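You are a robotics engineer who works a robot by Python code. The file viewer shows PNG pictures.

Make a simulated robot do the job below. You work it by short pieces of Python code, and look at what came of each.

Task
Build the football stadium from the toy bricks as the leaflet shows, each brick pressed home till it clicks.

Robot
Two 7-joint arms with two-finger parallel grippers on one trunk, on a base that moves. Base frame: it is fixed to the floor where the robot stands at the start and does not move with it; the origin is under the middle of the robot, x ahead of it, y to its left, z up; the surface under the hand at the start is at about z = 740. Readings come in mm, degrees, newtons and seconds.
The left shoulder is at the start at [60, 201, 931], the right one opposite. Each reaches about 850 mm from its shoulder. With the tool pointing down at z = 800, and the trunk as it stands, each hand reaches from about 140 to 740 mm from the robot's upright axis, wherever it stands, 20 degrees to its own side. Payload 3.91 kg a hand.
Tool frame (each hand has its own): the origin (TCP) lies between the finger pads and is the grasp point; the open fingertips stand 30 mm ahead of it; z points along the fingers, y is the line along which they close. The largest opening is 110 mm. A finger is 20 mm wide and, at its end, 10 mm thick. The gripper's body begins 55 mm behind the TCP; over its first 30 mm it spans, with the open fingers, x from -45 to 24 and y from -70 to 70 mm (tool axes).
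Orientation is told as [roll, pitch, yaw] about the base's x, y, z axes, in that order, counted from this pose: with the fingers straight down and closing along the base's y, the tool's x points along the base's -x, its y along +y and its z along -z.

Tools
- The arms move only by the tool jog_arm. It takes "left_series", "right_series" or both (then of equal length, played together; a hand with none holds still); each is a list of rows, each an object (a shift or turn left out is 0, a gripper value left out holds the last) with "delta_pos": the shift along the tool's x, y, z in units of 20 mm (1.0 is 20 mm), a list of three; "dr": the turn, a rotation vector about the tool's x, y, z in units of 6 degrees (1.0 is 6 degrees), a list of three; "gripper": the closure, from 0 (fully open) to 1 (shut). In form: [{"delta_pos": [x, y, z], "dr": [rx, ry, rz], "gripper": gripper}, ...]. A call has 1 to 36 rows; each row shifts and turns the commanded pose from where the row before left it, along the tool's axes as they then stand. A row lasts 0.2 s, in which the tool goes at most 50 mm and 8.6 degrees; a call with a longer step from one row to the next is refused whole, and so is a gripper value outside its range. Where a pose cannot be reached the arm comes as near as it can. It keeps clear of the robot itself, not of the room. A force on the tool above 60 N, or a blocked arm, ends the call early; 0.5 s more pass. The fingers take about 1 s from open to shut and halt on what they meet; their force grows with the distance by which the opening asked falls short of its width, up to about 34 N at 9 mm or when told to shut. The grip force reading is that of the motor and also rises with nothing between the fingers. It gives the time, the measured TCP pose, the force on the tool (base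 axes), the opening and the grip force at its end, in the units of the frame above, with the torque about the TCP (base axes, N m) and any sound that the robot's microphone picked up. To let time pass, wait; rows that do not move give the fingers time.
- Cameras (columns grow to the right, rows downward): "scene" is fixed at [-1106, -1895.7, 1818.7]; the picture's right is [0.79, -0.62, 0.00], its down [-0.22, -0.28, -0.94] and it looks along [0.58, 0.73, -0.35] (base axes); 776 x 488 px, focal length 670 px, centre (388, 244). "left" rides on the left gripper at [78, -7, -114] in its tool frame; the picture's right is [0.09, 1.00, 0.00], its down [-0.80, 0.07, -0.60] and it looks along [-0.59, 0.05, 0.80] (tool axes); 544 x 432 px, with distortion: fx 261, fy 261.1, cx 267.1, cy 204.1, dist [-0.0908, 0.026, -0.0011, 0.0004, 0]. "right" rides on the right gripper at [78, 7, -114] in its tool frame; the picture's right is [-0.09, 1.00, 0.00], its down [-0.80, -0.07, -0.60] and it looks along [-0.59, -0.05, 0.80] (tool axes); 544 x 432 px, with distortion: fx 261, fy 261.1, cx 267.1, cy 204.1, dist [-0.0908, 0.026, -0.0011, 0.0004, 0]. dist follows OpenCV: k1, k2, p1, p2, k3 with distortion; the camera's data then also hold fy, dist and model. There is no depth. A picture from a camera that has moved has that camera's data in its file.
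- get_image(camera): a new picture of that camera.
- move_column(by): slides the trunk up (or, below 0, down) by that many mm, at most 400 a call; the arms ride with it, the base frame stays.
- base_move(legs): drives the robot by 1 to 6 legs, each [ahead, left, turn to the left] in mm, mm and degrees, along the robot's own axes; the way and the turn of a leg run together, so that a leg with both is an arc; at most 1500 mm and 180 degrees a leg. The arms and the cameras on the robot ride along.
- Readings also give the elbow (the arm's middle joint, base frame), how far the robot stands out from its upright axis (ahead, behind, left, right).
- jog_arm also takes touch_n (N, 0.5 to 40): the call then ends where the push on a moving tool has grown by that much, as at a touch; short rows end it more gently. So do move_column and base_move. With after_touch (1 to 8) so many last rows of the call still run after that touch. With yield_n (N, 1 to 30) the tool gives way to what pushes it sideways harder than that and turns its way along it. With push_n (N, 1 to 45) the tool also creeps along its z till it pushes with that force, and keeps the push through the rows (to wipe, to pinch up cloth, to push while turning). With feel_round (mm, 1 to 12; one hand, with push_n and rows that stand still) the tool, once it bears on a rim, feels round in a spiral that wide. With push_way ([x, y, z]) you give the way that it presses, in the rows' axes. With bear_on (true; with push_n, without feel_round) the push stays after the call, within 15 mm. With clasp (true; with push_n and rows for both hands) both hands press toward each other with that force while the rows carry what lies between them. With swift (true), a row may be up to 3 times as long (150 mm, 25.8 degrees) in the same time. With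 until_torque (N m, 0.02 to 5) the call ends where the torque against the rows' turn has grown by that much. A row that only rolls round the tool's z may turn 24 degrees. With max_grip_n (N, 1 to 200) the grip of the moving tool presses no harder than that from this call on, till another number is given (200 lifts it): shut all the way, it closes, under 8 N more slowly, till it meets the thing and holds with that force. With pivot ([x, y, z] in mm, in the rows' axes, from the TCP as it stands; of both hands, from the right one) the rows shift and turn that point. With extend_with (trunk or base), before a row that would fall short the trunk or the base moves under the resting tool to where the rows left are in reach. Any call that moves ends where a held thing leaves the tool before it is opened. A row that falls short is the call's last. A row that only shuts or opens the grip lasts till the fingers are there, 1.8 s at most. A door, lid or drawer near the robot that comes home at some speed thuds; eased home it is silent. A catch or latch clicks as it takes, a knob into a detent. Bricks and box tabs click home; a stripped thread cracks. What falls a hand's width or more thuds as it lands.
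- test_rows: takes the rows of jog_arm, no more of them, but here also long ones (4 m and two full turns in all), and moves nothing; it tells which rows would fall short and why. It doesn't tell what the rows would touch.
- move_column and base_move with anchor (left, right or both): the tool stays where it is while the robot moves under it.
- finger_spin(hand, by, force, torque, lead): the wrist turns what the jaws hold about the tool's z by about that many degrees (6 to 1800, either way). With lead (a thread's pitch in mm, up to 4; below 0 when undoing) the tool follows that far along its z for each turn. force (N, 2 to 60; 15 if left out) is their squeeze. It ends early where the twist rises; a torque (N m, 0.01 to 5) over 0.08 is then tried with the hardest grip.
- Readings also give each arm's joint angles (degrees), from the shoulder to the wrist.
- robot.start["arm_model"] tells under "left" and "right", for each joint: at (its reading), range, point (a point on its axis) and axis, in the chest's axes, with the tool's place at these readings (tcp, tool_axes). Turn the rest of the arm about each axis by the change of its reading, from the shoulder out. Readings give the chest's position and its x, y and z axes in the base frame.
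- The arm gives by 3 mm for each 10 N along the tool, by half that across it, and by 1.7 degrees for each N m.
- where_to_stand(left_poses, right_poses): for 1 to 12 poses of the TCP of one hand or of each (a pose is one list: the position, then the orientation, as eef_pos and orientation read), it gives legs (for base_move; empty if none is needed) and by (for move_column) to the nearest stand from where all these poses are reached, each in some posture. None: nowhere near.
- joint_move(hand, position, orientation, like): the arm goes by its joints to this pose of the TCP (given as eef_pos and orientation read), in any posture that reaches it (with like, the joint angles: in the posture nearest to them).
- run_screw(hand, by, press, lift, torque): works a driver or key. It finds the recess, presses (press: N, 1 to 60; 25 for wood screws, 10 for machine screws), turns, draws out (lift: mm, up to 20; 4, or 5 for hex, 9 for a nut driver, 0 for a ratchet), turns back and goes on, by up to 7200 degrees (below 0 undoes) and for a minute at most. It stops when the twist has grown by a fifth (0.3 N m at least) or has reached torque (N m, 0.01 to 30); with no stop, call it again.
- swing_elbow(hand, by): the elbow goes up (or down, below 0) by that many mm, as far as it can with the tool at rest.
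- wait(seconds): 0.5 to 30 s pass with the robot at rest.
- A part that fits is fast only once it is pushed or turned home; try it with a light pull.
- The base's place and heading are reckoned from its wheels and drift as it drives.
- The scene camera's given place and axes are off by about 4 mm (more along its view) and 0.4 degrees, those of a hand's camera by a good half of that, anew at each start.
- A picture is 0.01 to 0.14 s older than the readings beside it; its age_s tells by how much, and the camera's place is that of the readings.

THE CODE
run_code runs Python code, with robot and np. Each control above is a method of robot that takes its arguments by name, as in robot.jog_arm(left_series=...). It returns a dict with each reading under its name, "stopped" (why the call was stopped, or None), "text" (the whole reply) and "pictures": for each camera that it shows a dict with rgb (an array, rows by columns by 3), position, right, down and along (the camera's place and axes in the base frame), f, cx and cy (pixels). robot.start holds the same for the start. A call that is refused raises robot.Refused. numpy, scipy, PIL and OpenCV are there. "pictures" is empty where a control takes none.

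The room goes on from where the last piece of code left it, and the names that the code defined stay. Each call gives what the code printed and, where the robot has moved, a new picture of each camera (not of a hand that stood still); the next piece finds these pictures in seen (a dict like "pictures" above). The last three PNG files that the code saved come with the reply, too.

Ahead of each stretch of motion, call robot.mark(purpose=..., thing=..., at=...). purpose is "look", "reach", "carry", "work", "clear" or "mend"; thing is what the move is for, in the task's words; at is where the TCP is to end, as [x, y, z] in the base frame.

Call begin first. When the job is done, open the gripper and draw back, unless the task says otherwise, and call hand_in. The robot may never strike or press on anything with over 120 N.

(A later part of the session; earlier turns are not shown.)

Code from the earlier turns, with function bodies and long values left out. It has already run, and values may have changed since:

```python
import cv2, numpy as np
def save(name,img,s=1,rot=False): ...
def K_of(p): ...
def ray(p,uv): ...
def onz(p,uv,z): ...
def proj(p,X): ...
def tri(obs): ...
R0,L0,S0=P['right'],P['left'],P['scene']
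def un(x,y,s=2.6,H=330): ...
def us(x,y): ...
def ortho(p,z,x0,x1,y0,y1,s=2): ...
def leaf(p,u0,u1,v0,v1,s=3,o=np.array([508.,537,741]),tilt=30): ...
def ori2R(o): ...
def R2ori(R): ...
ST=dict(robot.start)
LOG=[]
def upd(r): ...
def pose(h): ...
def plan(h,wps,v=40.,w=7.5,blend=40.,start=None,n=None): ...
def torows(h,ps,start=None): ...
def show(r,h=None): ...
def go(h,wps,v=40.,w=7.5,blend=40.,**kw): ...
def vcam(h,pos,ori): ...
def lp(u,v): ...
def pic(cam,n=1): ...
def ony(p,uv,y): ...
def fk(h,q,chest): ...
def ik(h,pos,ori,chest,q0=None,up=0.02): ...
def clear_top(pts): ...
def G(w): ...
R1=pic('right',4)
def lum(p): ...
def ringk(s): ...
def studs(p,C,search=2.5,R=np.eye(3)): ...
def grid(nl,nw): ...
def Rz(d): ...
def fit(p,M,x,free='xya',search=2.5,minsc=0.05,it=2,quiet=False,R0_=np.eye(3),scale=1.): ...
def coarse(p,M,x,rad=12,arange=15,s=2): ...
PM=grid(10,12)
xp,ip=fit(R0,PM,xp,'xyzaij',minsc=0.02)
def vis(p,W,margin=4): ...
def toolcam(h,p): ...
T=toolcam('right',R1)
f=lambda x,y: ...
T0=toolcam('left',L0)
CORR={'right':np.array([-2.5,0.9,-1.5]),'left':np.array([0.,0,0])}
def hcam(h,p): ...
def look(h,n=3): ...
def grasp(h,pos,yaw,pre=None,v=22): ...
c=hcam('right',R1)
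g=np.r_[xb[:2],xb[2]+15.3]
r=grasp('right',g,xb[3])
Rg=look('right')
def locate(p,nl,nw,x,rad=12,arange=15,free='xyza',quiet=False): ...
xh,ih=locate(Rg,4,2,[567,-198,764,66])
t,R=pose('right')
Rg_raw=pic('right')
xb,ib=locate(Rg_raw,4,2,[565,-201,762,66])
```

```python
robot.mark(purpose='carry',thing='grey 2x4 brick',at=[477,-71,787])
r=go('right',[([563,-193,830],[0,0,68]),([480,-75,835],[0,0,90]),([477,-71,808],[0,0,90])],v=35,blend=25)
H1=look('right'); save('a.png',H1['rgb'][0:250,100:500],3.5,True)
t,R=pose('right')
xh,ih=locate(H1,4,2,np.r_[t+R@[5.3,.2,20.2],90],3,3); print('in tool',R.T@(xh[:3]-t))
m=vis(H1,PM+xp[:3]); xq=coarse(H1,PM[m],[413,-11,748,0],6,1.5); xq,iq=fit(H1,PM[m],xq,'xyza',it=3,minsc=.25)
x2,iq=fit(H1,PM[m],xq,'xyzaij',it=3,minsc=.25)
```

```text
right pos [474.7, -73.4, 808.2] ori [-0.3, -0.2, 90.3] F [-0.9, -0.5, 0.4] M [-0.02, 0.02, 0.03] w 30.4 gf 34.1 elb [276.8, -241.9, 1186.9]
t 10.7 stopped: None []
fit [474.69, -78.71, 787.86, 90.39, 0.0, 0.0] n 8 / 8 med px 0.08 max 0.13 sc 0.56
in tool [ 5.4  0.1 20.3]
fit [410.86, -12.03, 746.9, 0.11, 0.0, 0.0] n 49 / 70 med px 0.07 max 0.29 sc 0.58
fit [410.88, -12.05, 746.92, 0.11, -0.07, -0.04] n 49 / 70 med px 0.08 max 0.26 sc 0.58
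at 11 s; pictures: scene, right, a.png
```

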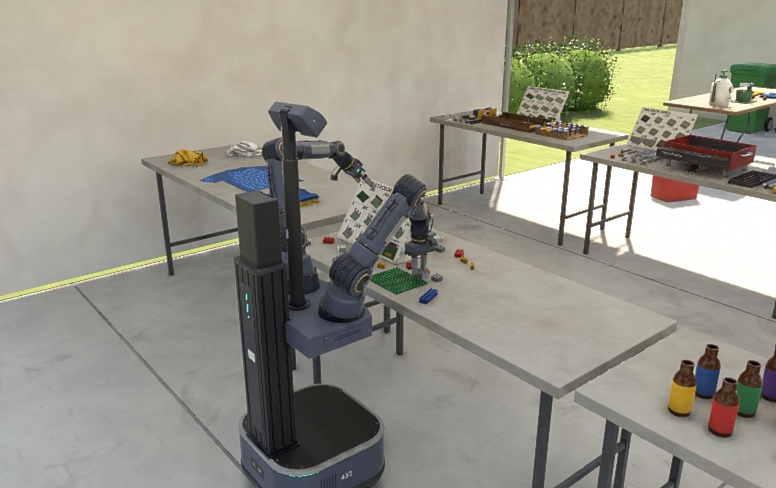

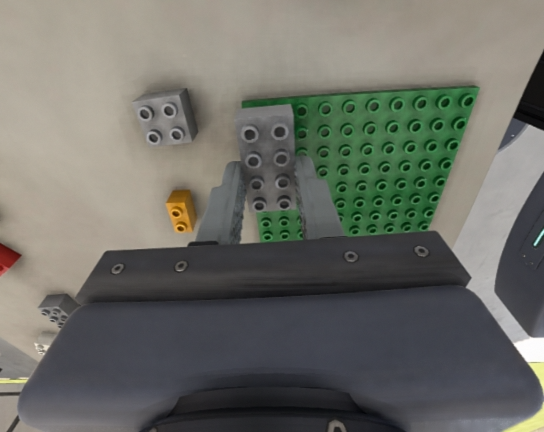

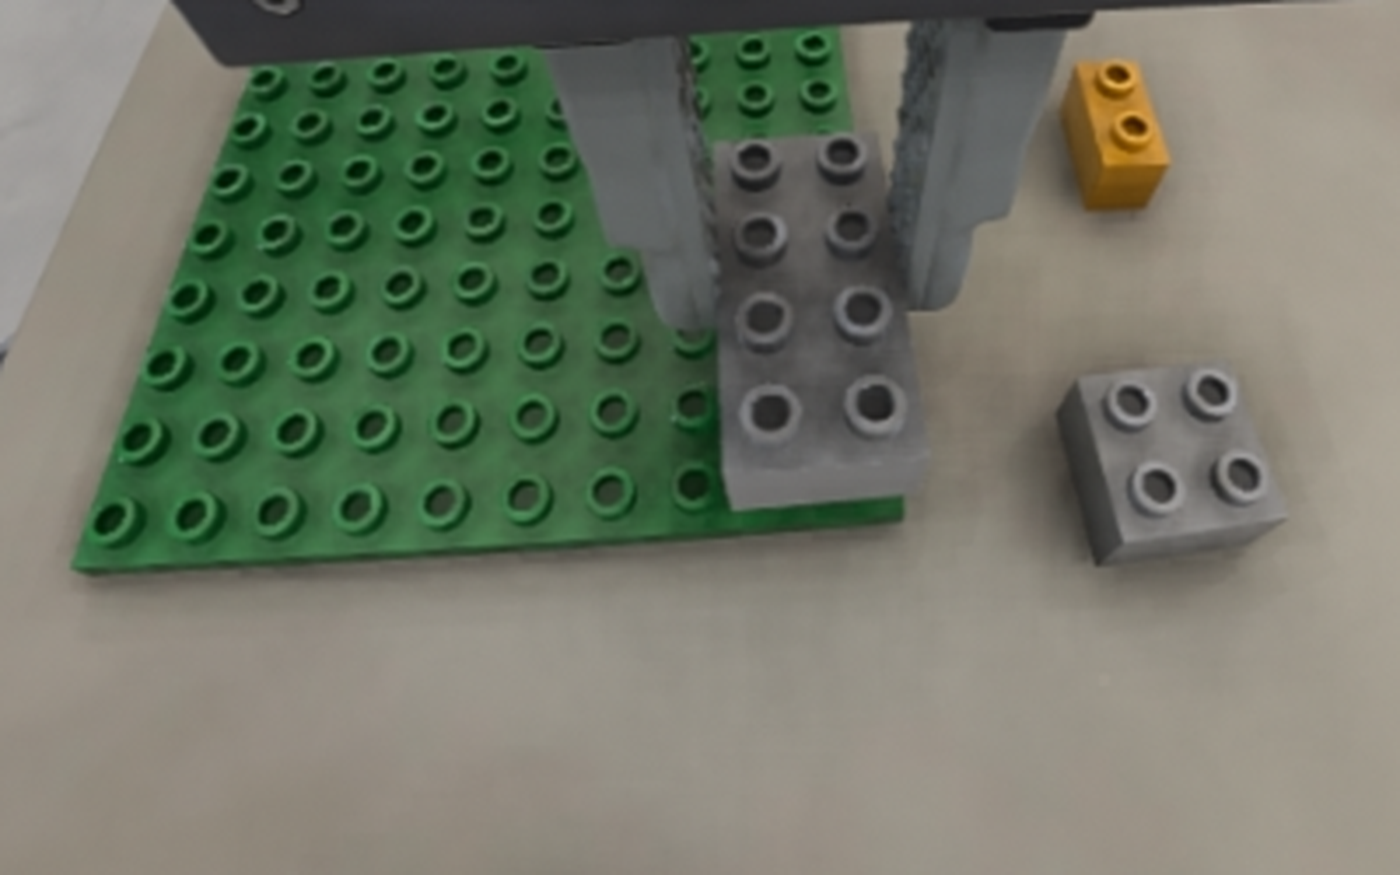

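```python
PL=xq.copy()
def slot(pl,c0,c1,r0,r1,lev):
    """stud-top centre of a seated brick; columns from the left, rows from the front"""
    return pl[:3]+Rz(pl[3])@np.array([((r0+r1)/2-4.5)*16,(5.5-(c0+c1)/2)*16,19.2*(lev+1)])
def wrap(a,m=180): return (a+m/2)%m-m/2
def nudge(h,d,dyaw=0,about=None,v=12,**kw):
    t,R=pose(h); about=t if about is None else about
    t2=about+Rz(dyaw)@(t-about)+np.array(d,float)
    return go(h,[(t2,Rz(dyaw)@R)],v=v,**kw)
tg=slot(PL,8,11,8,9,0); d=tg-xh[:3]; print(d)
r=nudge('right',d+[0,0,7.5],wrap(PL[3]+90-xh[3]),xh[:3])
H2=look('right'); t,R=pose('right')
xh,ih=locate(H2,4,2,np.r_[t+R@[5.3,.2,20.2],90],3,3); print('in tool',R.T@(xh[:3]-t))
m=vis(H2,PM+xp[:3]); xq=coarse(H2,PM[m],PL[:4],5,1.5); xq,iq=fit(H2,PM[m],xq,'xyza',it=3,minsc=.25)
print('err',np.round(slot(xq,8,11,8,9,0)-xh[:3],2).tolist(),xq[3]+90-xh[3])
```

```text
[  0.3   2.8 -21.8]
right pos [477.3, -69.6, 793.4] ori [-0.1, -0.2, 89.8] F [0.1, -0.8, 0.1] M [-0.03, 0.01, 0.0] w 30.4 gf 34.4 elb [287.1, -240.1, 1176.6]
t 11.4 stopped: None []
fit [477.16, -74.93, 773.11, 89.87, 0.0, 0.0] n 8 / 8 med px 0.06 max 0.11 sc 0.59
in tool [ 5.4  0.2 20.3]
fit [412.23, -10.52, 747.55, 0.17, 0.0, 0.0] n 50 / 65 med px 0.09 max 1.23 sc 0.61
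err [-0.74, 0.6, -6.36] 0.30018966759045895
at 11 s; pictures: scene, right
```

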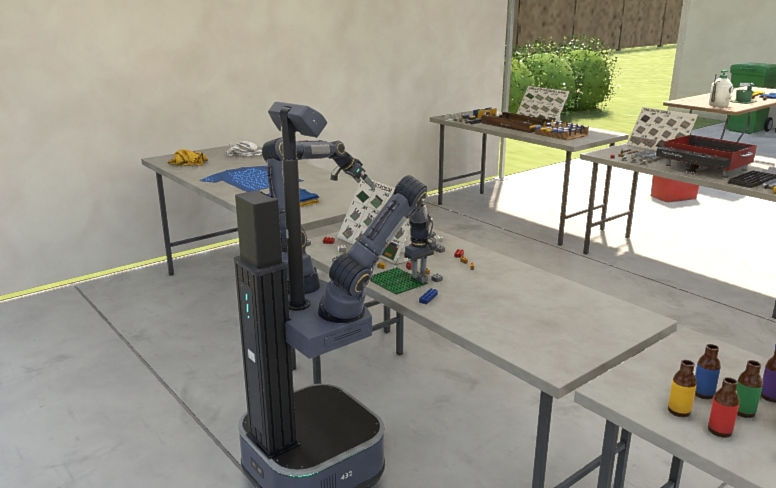

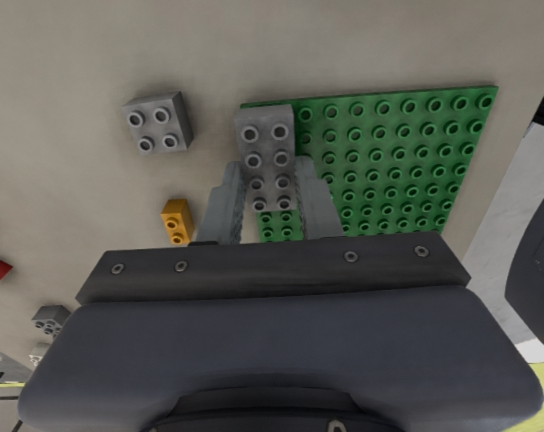

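```python
robot.mark(purpose='work',thing='grey 2x4 brick',at=[476,-69,787])
d=slot(xq,8,11,8,9,0)-xh[:3]
r=nudge('right',[d[0],d[1],-1.0],0.2,xh[:3])
r=upd(robot.jog_arm(right_series=[{'delta_pos':[0,0,0]}]*6,push_n=25)); print(r['text'])
H3=look('right'); t,R=pose('right')
xh,ih=locate(H3,4,2,np.r_[t+R@[5.3,.2,20.2],90],4,3); print('in tool',R.T@(xh[:3]-t))
m=vis(H3,PM+xp[:3]); xq=coarse(H3,PM[m],PL[:4],5,1.5); xq,iq=fit(H3,PM[m],xq,'xyza',it=3,minsc=.25)
print('err',np.round(slot(xq,8,11,8,9,0)-xh[:3],2).tolist(),xq[3]+90-xh[3])
save('a.png',H3['rgb'][60:250,150:400],5,True)
```

```text
right pos [476.5, -68.3, 792.2] ori [0.0, -0.3, 90.2] F [-0.2, -0.4, 0.2] M [0.05, -0.01, -0.01] w 30.4 gf 34.2 elb [286.1, -238.6, 1181.1]
t 11.9 stopped: None []
time: 13.3
left_eef_pos: [543.1, 382.5, 1041.9]
left_orientation: [0.0, -41.9, -4.2]
left_contact_force: [0.7, -0.7, -0.2]
left_mean force: [0.06, -0.03, 0.03]
left_moment: [0.0, -0.01, -0.03]
left_width: 110.1
left_grip_force: 0.1
left_joint angles: [14.9, 7.9, 0.5, 86.1, -3.5, 41.8, -24.6]
left_elbow: [105.4, 326.8, 1239.1]
right_eef_pos: [476.4, -69.6, 790.9]
right_orientation: [0.1, -0.2, 90.3]
right_contact_force: [-4.1, -2.6, 25.6]
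right_mean force: [-2.73, -1.98, 20.29]
right_moment: [0.01, 0.37, 0.0]
right_width: 30.4
right_grip_force: 34.0
right_joint angles: [-12.2, 43.6, 10.1, 94.3, -32.1, 54.4, -48.7]
right_elbow: [290.4, -239.5, 1177.1]
right joints allow a turn about the tool's z of: [290.0, -140.0]
trunk travel left (down, up): [-375.0, 215.0]
robot x, y, heading: [1.7, -3.4, -0.0]
stands out: [575.0, 287.0, 457.0, 306.0]
chest position: [1.3, 0.4, 930.2]
chest axes: [[1.0, 0.0, -0.0003], [0.0, 1.0, -0.0007], [0.0003, 0.0007, 1.0]]
fit [476.22, -74.97, 770.7, 90.36, 0.0, 0.0] n 8 / 8 med px 0.08 max 0.18 sc 0.58
in tool [ 5.4  0.2 20.2]
fit [411.01, -12.05, 747.31, 0.07, 0.0, 0.0] n 48 / 63 med px 0.1 max 1.38 sc 0.62
err [-1.13, -1.0, -4.19] -0.2857078099582111
at 13 s; pictures: scene, a.png
```

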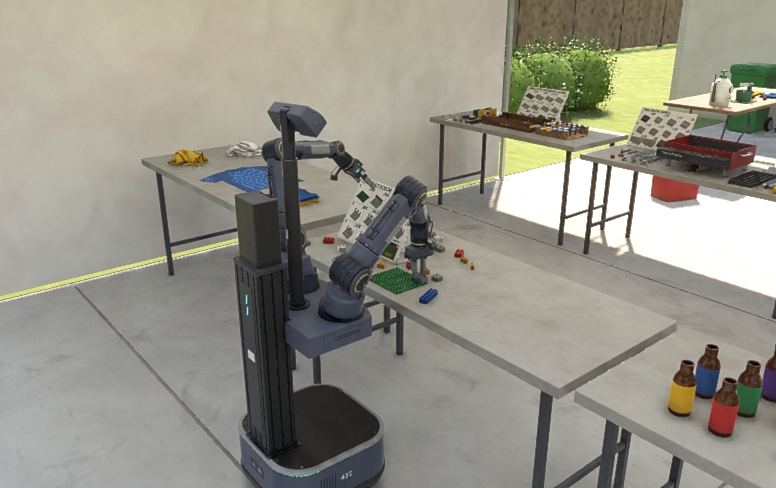

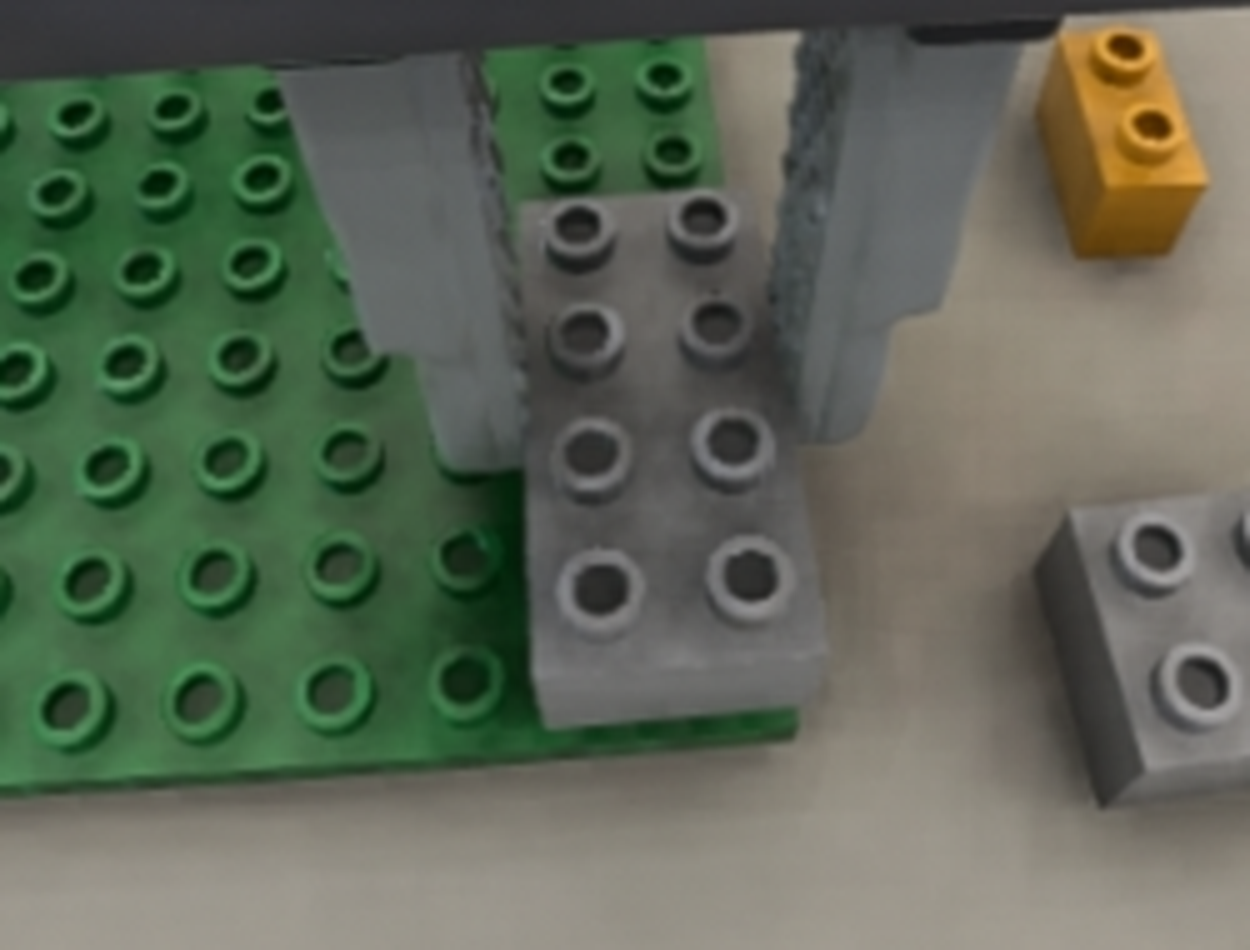

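```python
r=upd(robot.jog_arm(right_series=[{'delta_pos':[0,0,0]}]*2,push_n=32,feel_round=3)); print(r['text'])
def check(h,nl,nw,off,yaw,sl,PLn=None,show_=True):
    H=look(h); t,R=pose(h)
    xh,ih=locate(H,nl,nw,np.r_[t+R@np.array(off),yaw],4,3); print('in tool',R.T@(xh[:3]-t))
    m=vis(H,PM+PL[:3]); xq=coarse(H,PM[m],PL[:4],5,1.5); xq,iq=fit(H,PM[m],xq,'xyza',it=3,minsc=.25)
    print('err',np.round(slot(xq,*sl)-xh[:3],2).tolist(),round(wrap(xq[3]-xh[3],90),2))
    if show_: save('a.png',H['rgb'][60:250,150:400],4,True)
    return H,xh,xq
H,xh,xq=check('right',4,2,[5.3,.2,20.2],90,(8,11,8,9,0))
```

```text
time: 29.9
left_eef_pos: [543.6, 382.4, 1042.0]
left_orientation: [0.0, -41.9, -4.2]
left_contact_force: [0.1, 0.4, -0.1]
left_mean force: [-0.06, -0.03, -0.01]
left_moment: [-0.02, -0.04, -0.02]
left_width: 110.1
left_grip_force: 0.1
left_joint angles: [14.9, 7.7, 0.5, 86.1, -3.5, 41.9, -24.6]
left_elbow: [102.0, 327.3, 1243.3]
right_eef_pos: [475.6, -67.8, 790.2]
right_orientation: [-0.1, -0.2, 90.0]
right_contact_force: [-0.6, -2.3, 9.3]
right_mean force: [0.14, -0.1, 8.18]
right_moment: [0.0, 0.06, 0.03]
right_width: 30.4
right_grip_force: 33.8
right_joint angles: [-12.7, 43.2, 9.9, 95.1, -32.0, 53.9, -47.9]
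right_elbow: [286.1, -237.3, 1179.4]
right joints allow a turn about the tool's z of: [290.0, -140.0]
the right tool went since the first touch: [-2.4, 1.7, 0.0]
trunk travel left (down, up): [-375.0, 215.0]
robot x, y, heading: [1.6, -3.4, -0.0]
stands out: [575.0, 287.0, 457.0, 305.0]
chest position: [0.3, -0.5, 931.0]
chest axes: [[1.0, -0.0001, -0.0013], [0.0001, 1.0, -0.0006], [0.0013, 0.0006, 1.0]]
fit [475.49, -73.19, 770.04, 90.07, 0.0, 0.0] n 8 / 8 med px 0.07 max 0.13 sc 0.58
in tool [ 5.5  0.1 20.1]
fit [408.48, -7.18, 746.6, -0.27, 0.0, 0.0] n 50 / 66 med px 0.09 max 0.44 sc 0.61
err [-3.31, 1.71, -4.25] -0.34
at 30 s; pictures: scene, a.png
```

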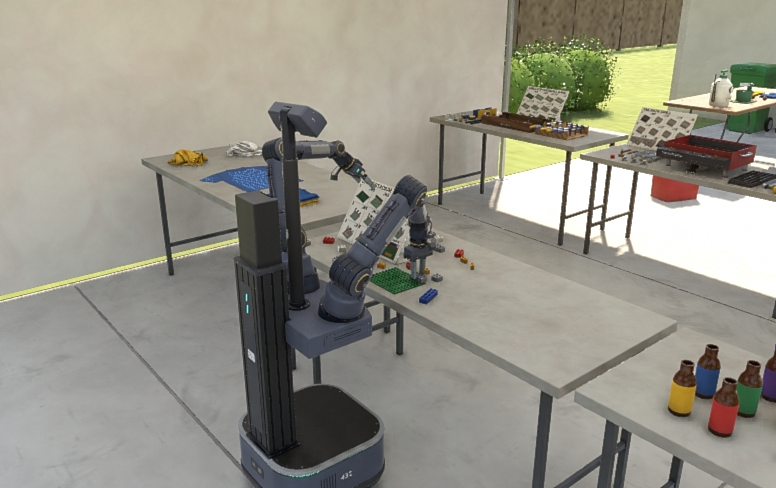

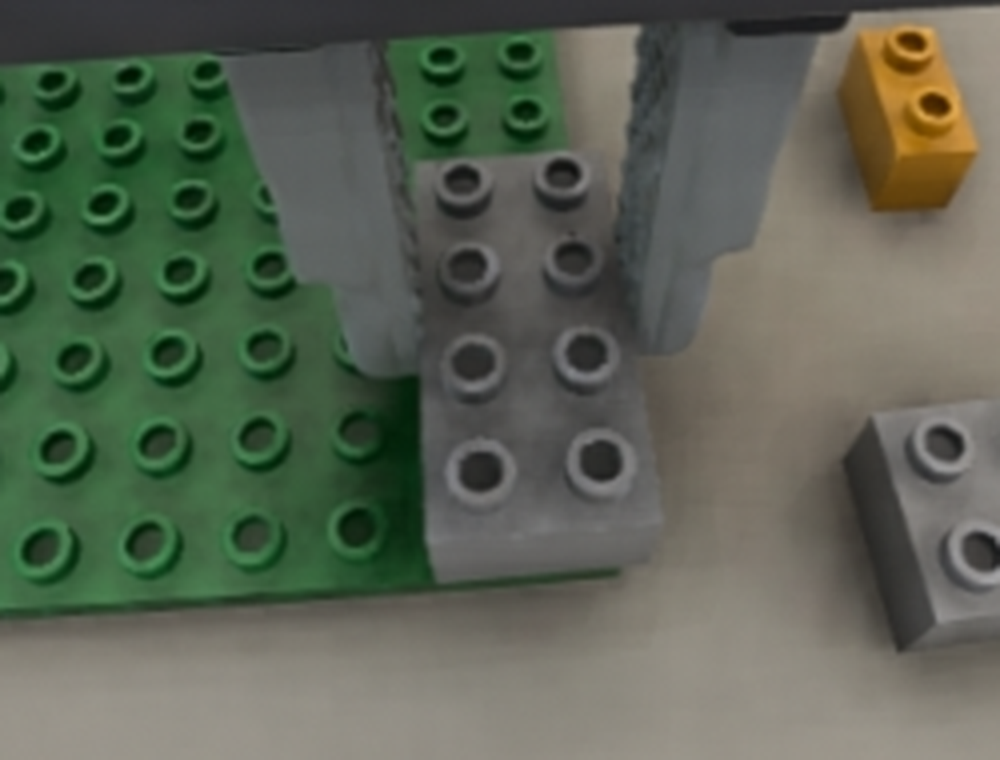

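```python
robot.mark(purpose='mend',thing='grey 2x4 brick',at=[472,-66,792])
PL=xq.copy(); d=slot(xq,8,11,8,9,0)-xh[:3]; t,R=pose('right')
ps=[(t+[0,0,4.0],R,None),(t+[d[0]/2,d[1]/2,4.2],Rz(-.17)@R,None),(t+[d[0],d[1],4.2],Rz(-.34)@R,None)]
r=upd(robot.jog_arm(right_series=torows('right',ps))); show(r,'right')
for i in range(2): H,xh,xq=check('right',4,2,[5.3,.2,20.2],90,(8,11,8,9,0),show_=False)
```

```text
right pos [470.8, -64.4, 790.0] ori [-0.1, -0.2, 90.6] F [-0.9, -0.1, -0.1] M [-0.01, 0.01, -0.01] w 30.4 gf 34.1 elb [283.2, -241.2, 1180.4]
t 31.0 stopped: None []
fit [470.75, -69.79, 769.84, 90.67, 0.0, 0.0] n 8 / 8 med px 0.09 max 0.12 sc 0.59
in tool [ 5.5  0.1 20.1]
fit [407.65, -6.12, 746.19, -0.22, 0.0, 0.0] n 50 / 64 med px 0.1 max 1.97 sc 0.59
err [0.66, -0.58, -4.46] -0.89
fit [470.75, -69.78, 769.84, 90.67, 0.0, 0.0] n 8 / 8 med px 0.09 max 0.13 sc 0.59
in tool [ 5.5  0.1 20.1]
fit [407.65, -6.12, 746.19, -0.22, 0.0, 0.0] n 50 / 64 med px 0.1 max 1.96 sc 0.59
err [0.66, -0.58, -4.45] -0.89
at 31 s; pictures: scene, right
```

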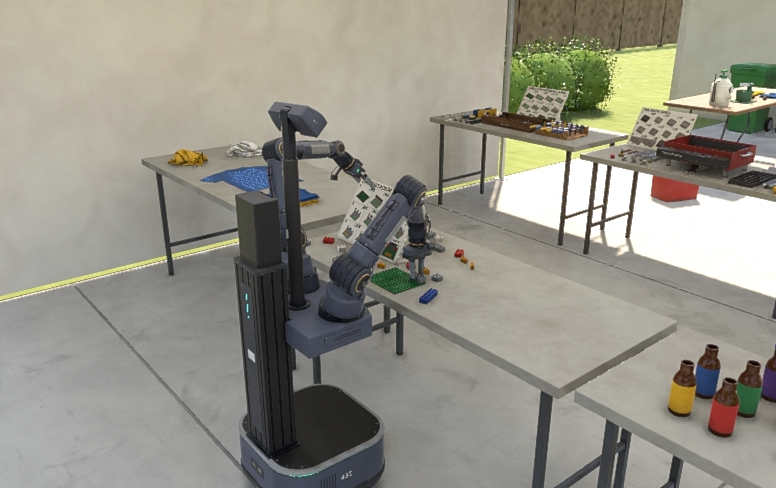

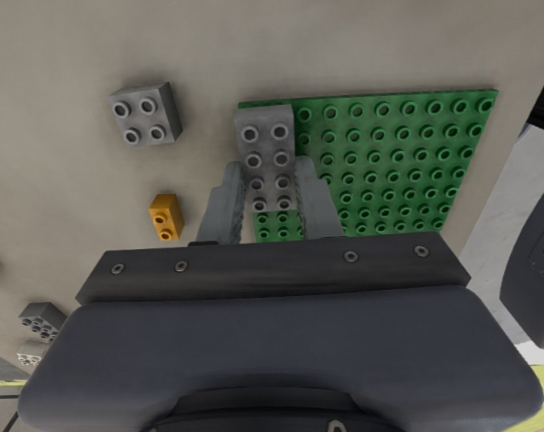

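```python
PL=xq.copy(); d=slot(xq,8,11,8,9,0)-xh[:3]
r=nudge('right',[d[0],d[1],0.5],wrap(xq[3]-xh[3],90),xh[:3]); print(r['right_joint angles'])
H,xh,xq=check('right',4,2,[5.3,.2,20.2],90,(8,11,8,9,0),show_=False)
```

```text
right pos [471.5, -64.3, 792.5] ori [0.1, -0.1, 89.7] F [0.8, 0.4, 0.3] M [0.03, 0.0, -0.03] w 30.4 gf 33.9 elb [283.5, -238.8, 1184.0]
t 31.5 stopped: None []
[-13.2, 43.0, 9.9, 95.5, -31.9, 53.9, -47.1]
fit [471.3, -69.67, 772.27, 89.78, 0.0, 0.0] n 8 / 8 med px 0.08 max 0.12 sc 0.59
in tool [ 5.4  0.1 20.2]
fit [408.05, -5.47, 748.3, -0.49, 0.0, 0.0] n 51 / 66 med px 0.12 max 0.87 sc 0.61
err [0.21, -0.34, -4.77] -0.27
at 32 s; pictures: scene
```

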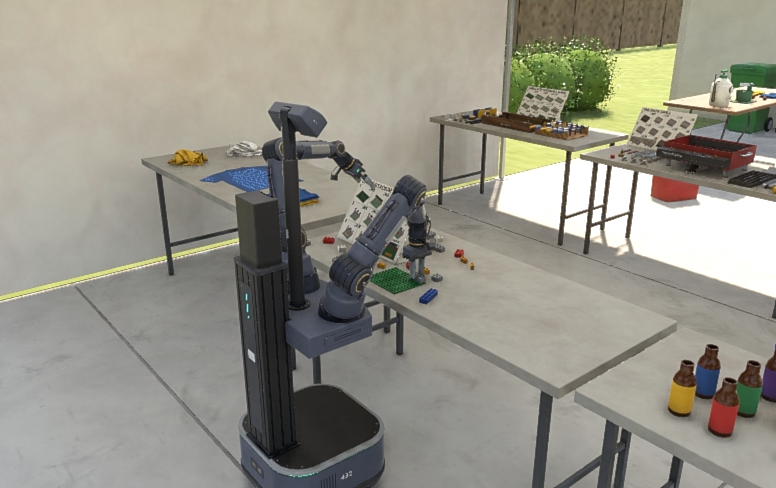

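```python
robot.mark(purpose='work',thing='grey 2x4 brick',at=[472,-65,787])
PL=xq.copy(); d=slot(xq,8,11,8,9,0)-xh[:3]; t,R=pose('right')
ps=[(t+[d[0],d[1],0],Rz(-.27)@R,None)]+[(t+[d[0],d[1],-z],Rz(-.27)@R,None) for z in (1,2.5,4.5,7,9.5,12,14)]
r=upd(robot.jog_arm(right_series=torows('right',ps),touch_n=30)); print(r['text'])
H,xh,xq=check('right',4,2,[5.3,.2,20.2],90,(8,11,8,9,0))
```

```text
time: 33.3
left_eef_pos: [543.4, 382.1, 1041.2]
left_orientation: [0.0, -41.9, -4.2]
left_contact_force: [0.2, -0.4, 0.0]
left_moment: [0.03, 0.01, -0.01]
left_width: 110.1
left_grip_force: 0.1
left_joint angles: [14.9, 7.9, 0.5, 86.1, -3.5, 41.8, -24.6]
left_elbow: [105.7, 327.7, 1240.0]
right_eef_pos: [472.0, -65.3, 786.3]
right_orientation: [-0.2, 0.4, 89.5]
right_contact_force: [-2.3, -2.4, 21.6]
right_moment: [-0.21, 0.12, 0.18]
right_width: 30.4
right_grip_force: 34.3
right_joint angles: [-13.3, 43.7, 9.4, 95.5, -32.5, 53.3, -46.6]
right_elbow: [288.9, -237.1, 1179.2]
right joints allow a turn about the tool's z of: [290.0, -140.0]
trunk travel left (down, up): [-375.0, 215.0]
robot x, y, heading: [1.7, -3.4, -0.0]
stands out: [575.0, 287.0, 457.0, 301.0]
chest position: [1.2, 0.8, 930.9]
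chest axes: [[1.0, -0.0001, -0.0007], [0.0001, 1.0, -0.0007], [0.0007, 0.0007, 1.0]]
fit [471.92, -70.59, 765.62, 89.6, 0.0, 0.0] n 8 / 8 med px 0.09 max 0.19 sc 0.59
in tool [ 5.1  0.1 20.7]
fit [408.11, -6.71, 746.51, -0.24, 0.0, 0.0] n 44 / 60 med px 0.1 max 0.29 sc 0.62
err [-0.08, -0.39, 0.1] 0.16
at 33 s; pictures: scene, right, a.png
```

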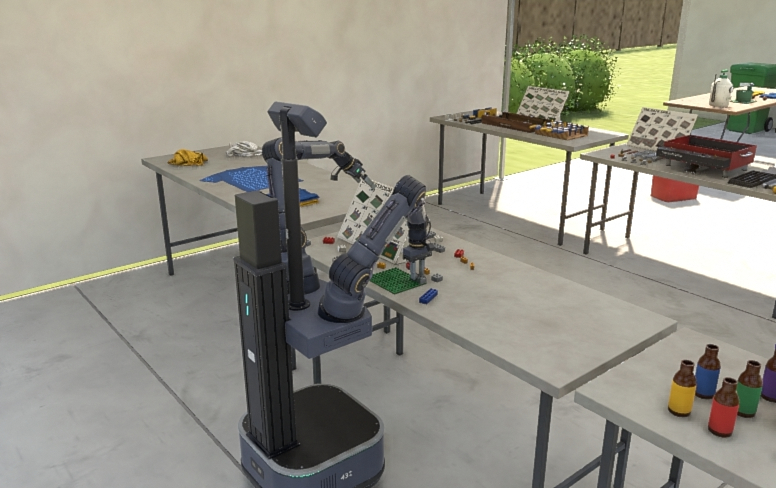

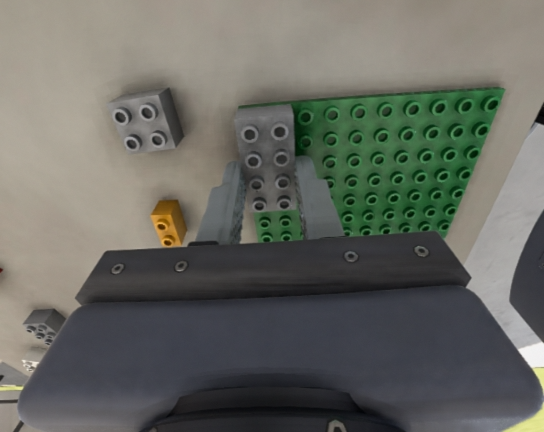

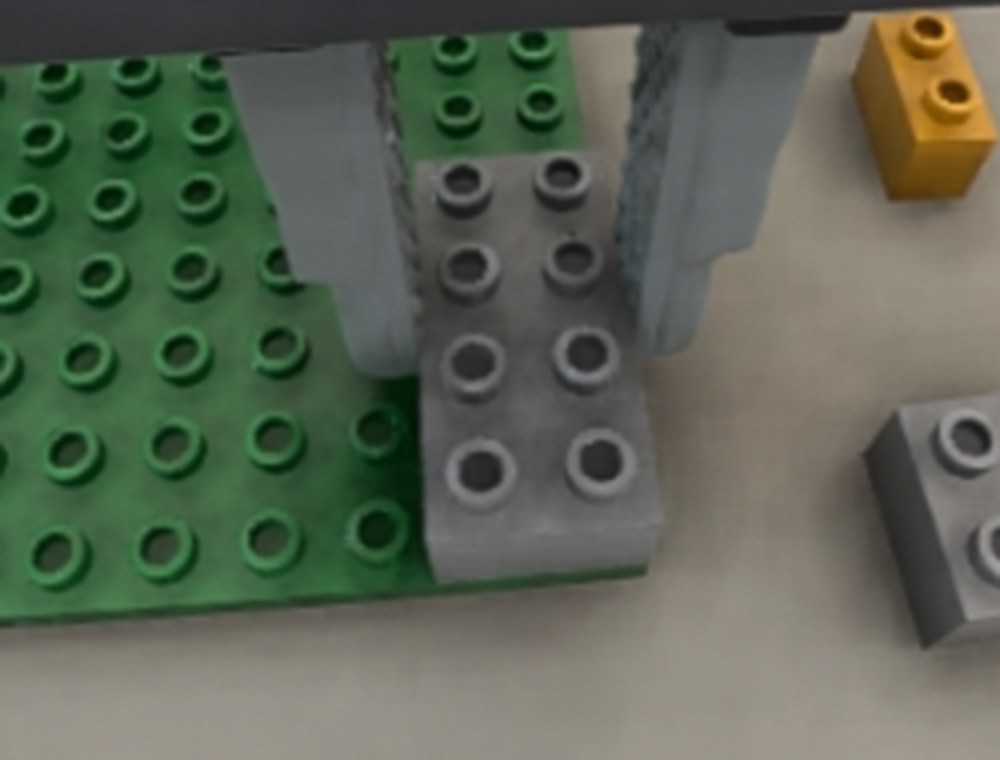

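```python
r=upd(robot.jog_arm(right_series=[{'delta_pos':[0,0,0.08]}]*3)); print(r['text'])
H,xh,xq=check('right',4,2,[5.3,.2,20.2],90,(8,11,8,9,0))
```

```text
time: 34.1
left_eef_pos: [542.4, 383.0, 1042.4]
left_orientation: [0.0, -41.9, -4.2]
left_contact_force: [0.1, 0.1, -0.9]
left_moment: [0.02, -0.03, -0.01]
left_width: 110.1
left_grip_force: 0.2
left_joint angles: [14.9, 7.9, 0.5, 86.1, -3.5, 41.8, -24.6]
left_elbow: [105.7, 327.7, 1240.0]
right_eef_pos: [472.1, -65.3, 786.2]
right_orientation: [-0.2, 0.3, 89.5]
right_contact_force: [-5.2, -6.3, 33.3]
right_moment: [-0.09, 0.26, 0.16]
right_width: 30.4
right_grip_force: 33.9
right_joint angles: [-13.1, 43.8, 9.4, 95.4, -32.4, 53.3, -46.7]
right_elbow: [288.7, -231.8, 1180.3]
right joints allow a turn about the tool's z of: [290.0, -140.0]
trunk travel left (down, up): [-375.0, 215.0]
robot x, y, heading: [1.7, -3.4, -0.0]
stands out: [574.0, 287.0, 457.0, 301.0]
chest position: [-0.6, 0.4, 930.5]
chest axes: [[1.0, -0.0002, 0.0002], [0.0002, 1.0, -0.0004], [-0.0002, 0.0004, 1.0]]
heard: click
fit [472.0, -70.62, 765.64, 89.62, 0.0, 0.0] n 8 / 8 med px 0.07 max 0.18 sc 0.59
in tool [ 5.2  0.1 20.6]
fit [408.14, -6.62, 746.44, -0.21, 0.0, 0.0] n 44 / 60 med px 0.1 max 0.27 sc 0.62
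err [-0.1, -0.25, -0.0] 0.17
at 34 s; pictures: scene, a.png
```

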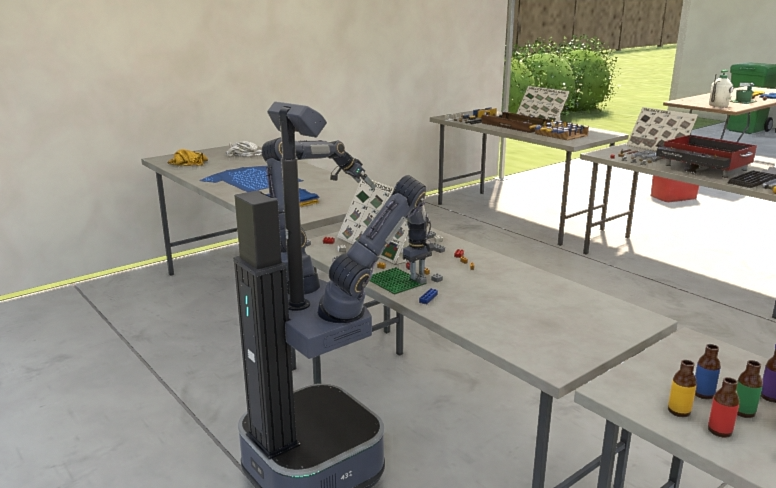

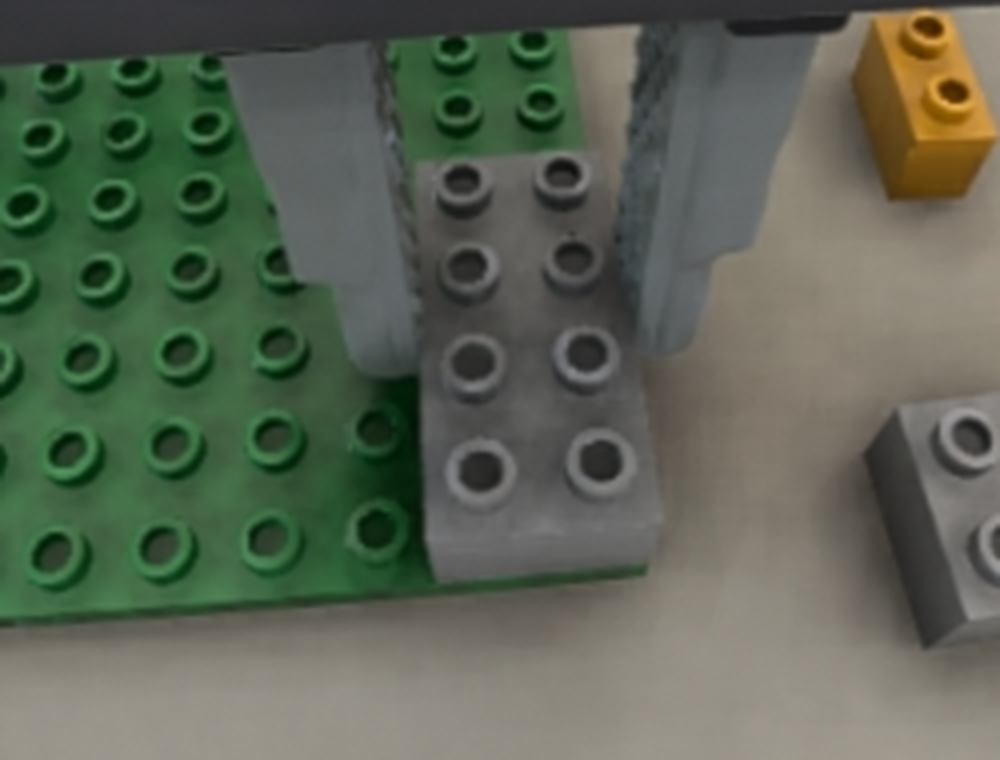

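```python
PL=xq.copy()
def show(r,h=None):
    for hh in ([h] if h else ['left','right']):
        print(hh,'pos',r[hh+'_eef_pos'],'ori',r[hh+'_orientation'],'F',r[hh+'_contact_force'],'M',r[hh+'_moment'],'w',r[hh+'_width'],'elb',r[hh+'_elbow'])
    print('t',r['time'],'stopped:',r['stopped'],[l for l in r['text'].split('\n') if 'heard' in l or 'short' in l])
def release(h,unload,w,lift=30):
    rows=[{'delta_pos':[0,0,-unload/20*.6]},{'delta_pos':[0,0,-unload/20*.4],'gripper':G(w)},{'delta_pos':[0,0,0]},{'delta_pos':[0,0,0]}]
    if lift: rows+=[{'delta_pos':[0,0,-lift/20*k]} for k in (.3,.45,.25)]
    r=upd(robot.jog_arm(**{h+'_series':rows})); show(r,h); return r
robot.mark(purpose='clear',thing='grey 2x4 brick',at=[472,-65,815])
r=release('right',11,60,30)
H=look('right'); m=vis(H,PM+PL[:3]); xq=coarse(H,PM[m],PL[:4],5,1.5); PL,iq=fit(H,PM[m],xq,'xyza',it=3,minsc=.25)
xh,ih=locate(H,4,2,np.r_[slot(PL,8,11,8,9,0),90],3,3); print(slot(PL,8,11,8,9,0)-xh[:3])
assert r['right_width']>55 and r['right_eef_pos'][2]>805
robot.mark(purpose='reach',thing='grey 2x4 bricks behind the leaflet',at=[692,-5,1015])
r=upd(robot.move_column(by=200)); show(r); print(r['chest position'])
r=upd(robot.base_move(legs=[[215,60,0]])); print(r['text'])
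```

```text
right pos [471.4, -64.0, 814.0] ori [-0.1, 0.0, 89.4] F [-0.5, -0.1, -0.8] M [0.0, 0.02, 0.01] w 60.4 elb [272.6, -241.2, 1191.7]
t 36.6 stopped: None []
fit [408.82, -6.03, 747.17, -0.28, 0.0, 0.0] n 58 / 78 med px 0.11 max 0.31 sc 0.54
fit [472.54, -70.28, 766.17, 89.51, 0.0, 0.0] n 8 / 8 med px 0.08 max 0.16 sc 0.53
[-0.  -0.1  0.2]
left pos [544.2, 383.4, 1241.3] ori [0.2, -41.8, -4.2] F [0.6, -0.4, 0.3] M [0.0, 0.01, 0.03] w 110.1 elb [104.6, 327.3, 1440.6]
right pos [471.0, -66.2, 1012.4] ori [-0.1, 0.0, 89.4] F [0.0, 0.2, 0.4] M [0.01, 0.0, 0.0] w 60.4 elb [275.5, -241.3, 1389.2]
t 39.6 stopped: None []
[2.6, 1.0, 1130.8]
time: 41.8
left_eef_pos: [766.1, 444.7, 1241.9]
left_orientation: [0.2, -41.9, -4.0]
left_contact_force: [0.7, 0.0, 0.0]
left_moment: [0.04, 0.0, -0.01]
left_width: 110.1
left_grip_force: 0.1
left_joint angles: [14.2, 7.6, -0.2, 86.2, -3.3, 41.9, -24.8]
left_elbow: [327.0, 387.3, 1441.4]
right_eef_pos: [696.0, -4.6, 1014.3]
right_orientation: [-0.1, 0.1, 89.8]
right_contact_force: [0.0, -0.7, -0.6]
right_moment: [0.02, -0.01, 0.0]
right_width: 60.4
right_grip_force: 0.1
right_joint angles: [-13.5, 40.7, 10.8, 94.9, -31.1, 57.1, -47.3]
right_elbow: [497.7, -178.1, 1386.6]
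trunk travel left (down, up): [-575.0, 15.0]
robot x, y, heading: [223.2, 58.6, 0.2]
stands out: [575.0, 287.0, 457.0, 308.0]
chest position: [224.3, 61.1, 1130.2]
chest axes: [[1.0, 0.0036, -0.0017], [-0.0036, 1.0, -0.0006], [0.0017, 0.0006, 1.0]]
at 42 s; pictures: scene, right, left
```

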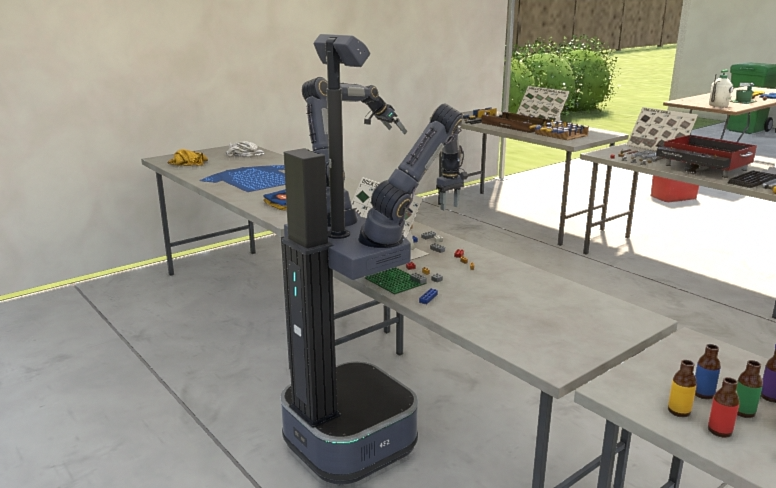

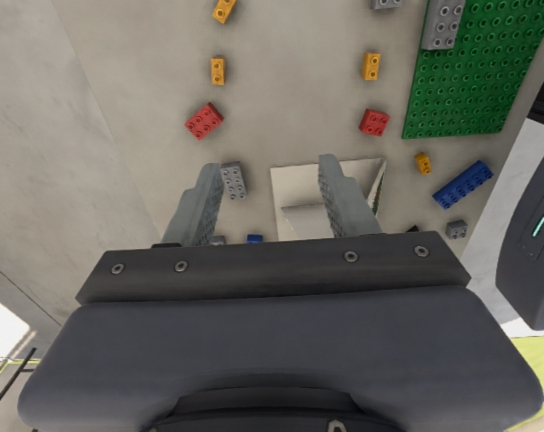

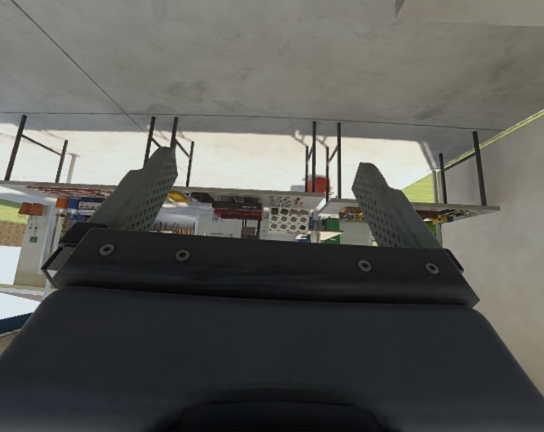

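```python
R2=look('right')
save('a.png',ortho(R2,764,300,950,-200,400,1.8))
robot.mark(purpose='reach',thing='grey 2x4 brick',at=[847,290,778])
r=go('left',[([815,330,1100],[0,0,0],G(62))])
L2=look('left'); save('b.png',ortho(L2,764,620,1000,0,640,2.2))
```

```text
left pos [811.5, 327.8, 1099.2] ori [0.0, -0.1, -0.2] F [0.0, -0.2, 0.4] M [-0.02, -0.01, 0.0] w 62.0 elb [503.6, 343.2, 1372.1]
t 43.9 stopped: None []
at 44 s; pictures: scene, left, a.png, b.png
```

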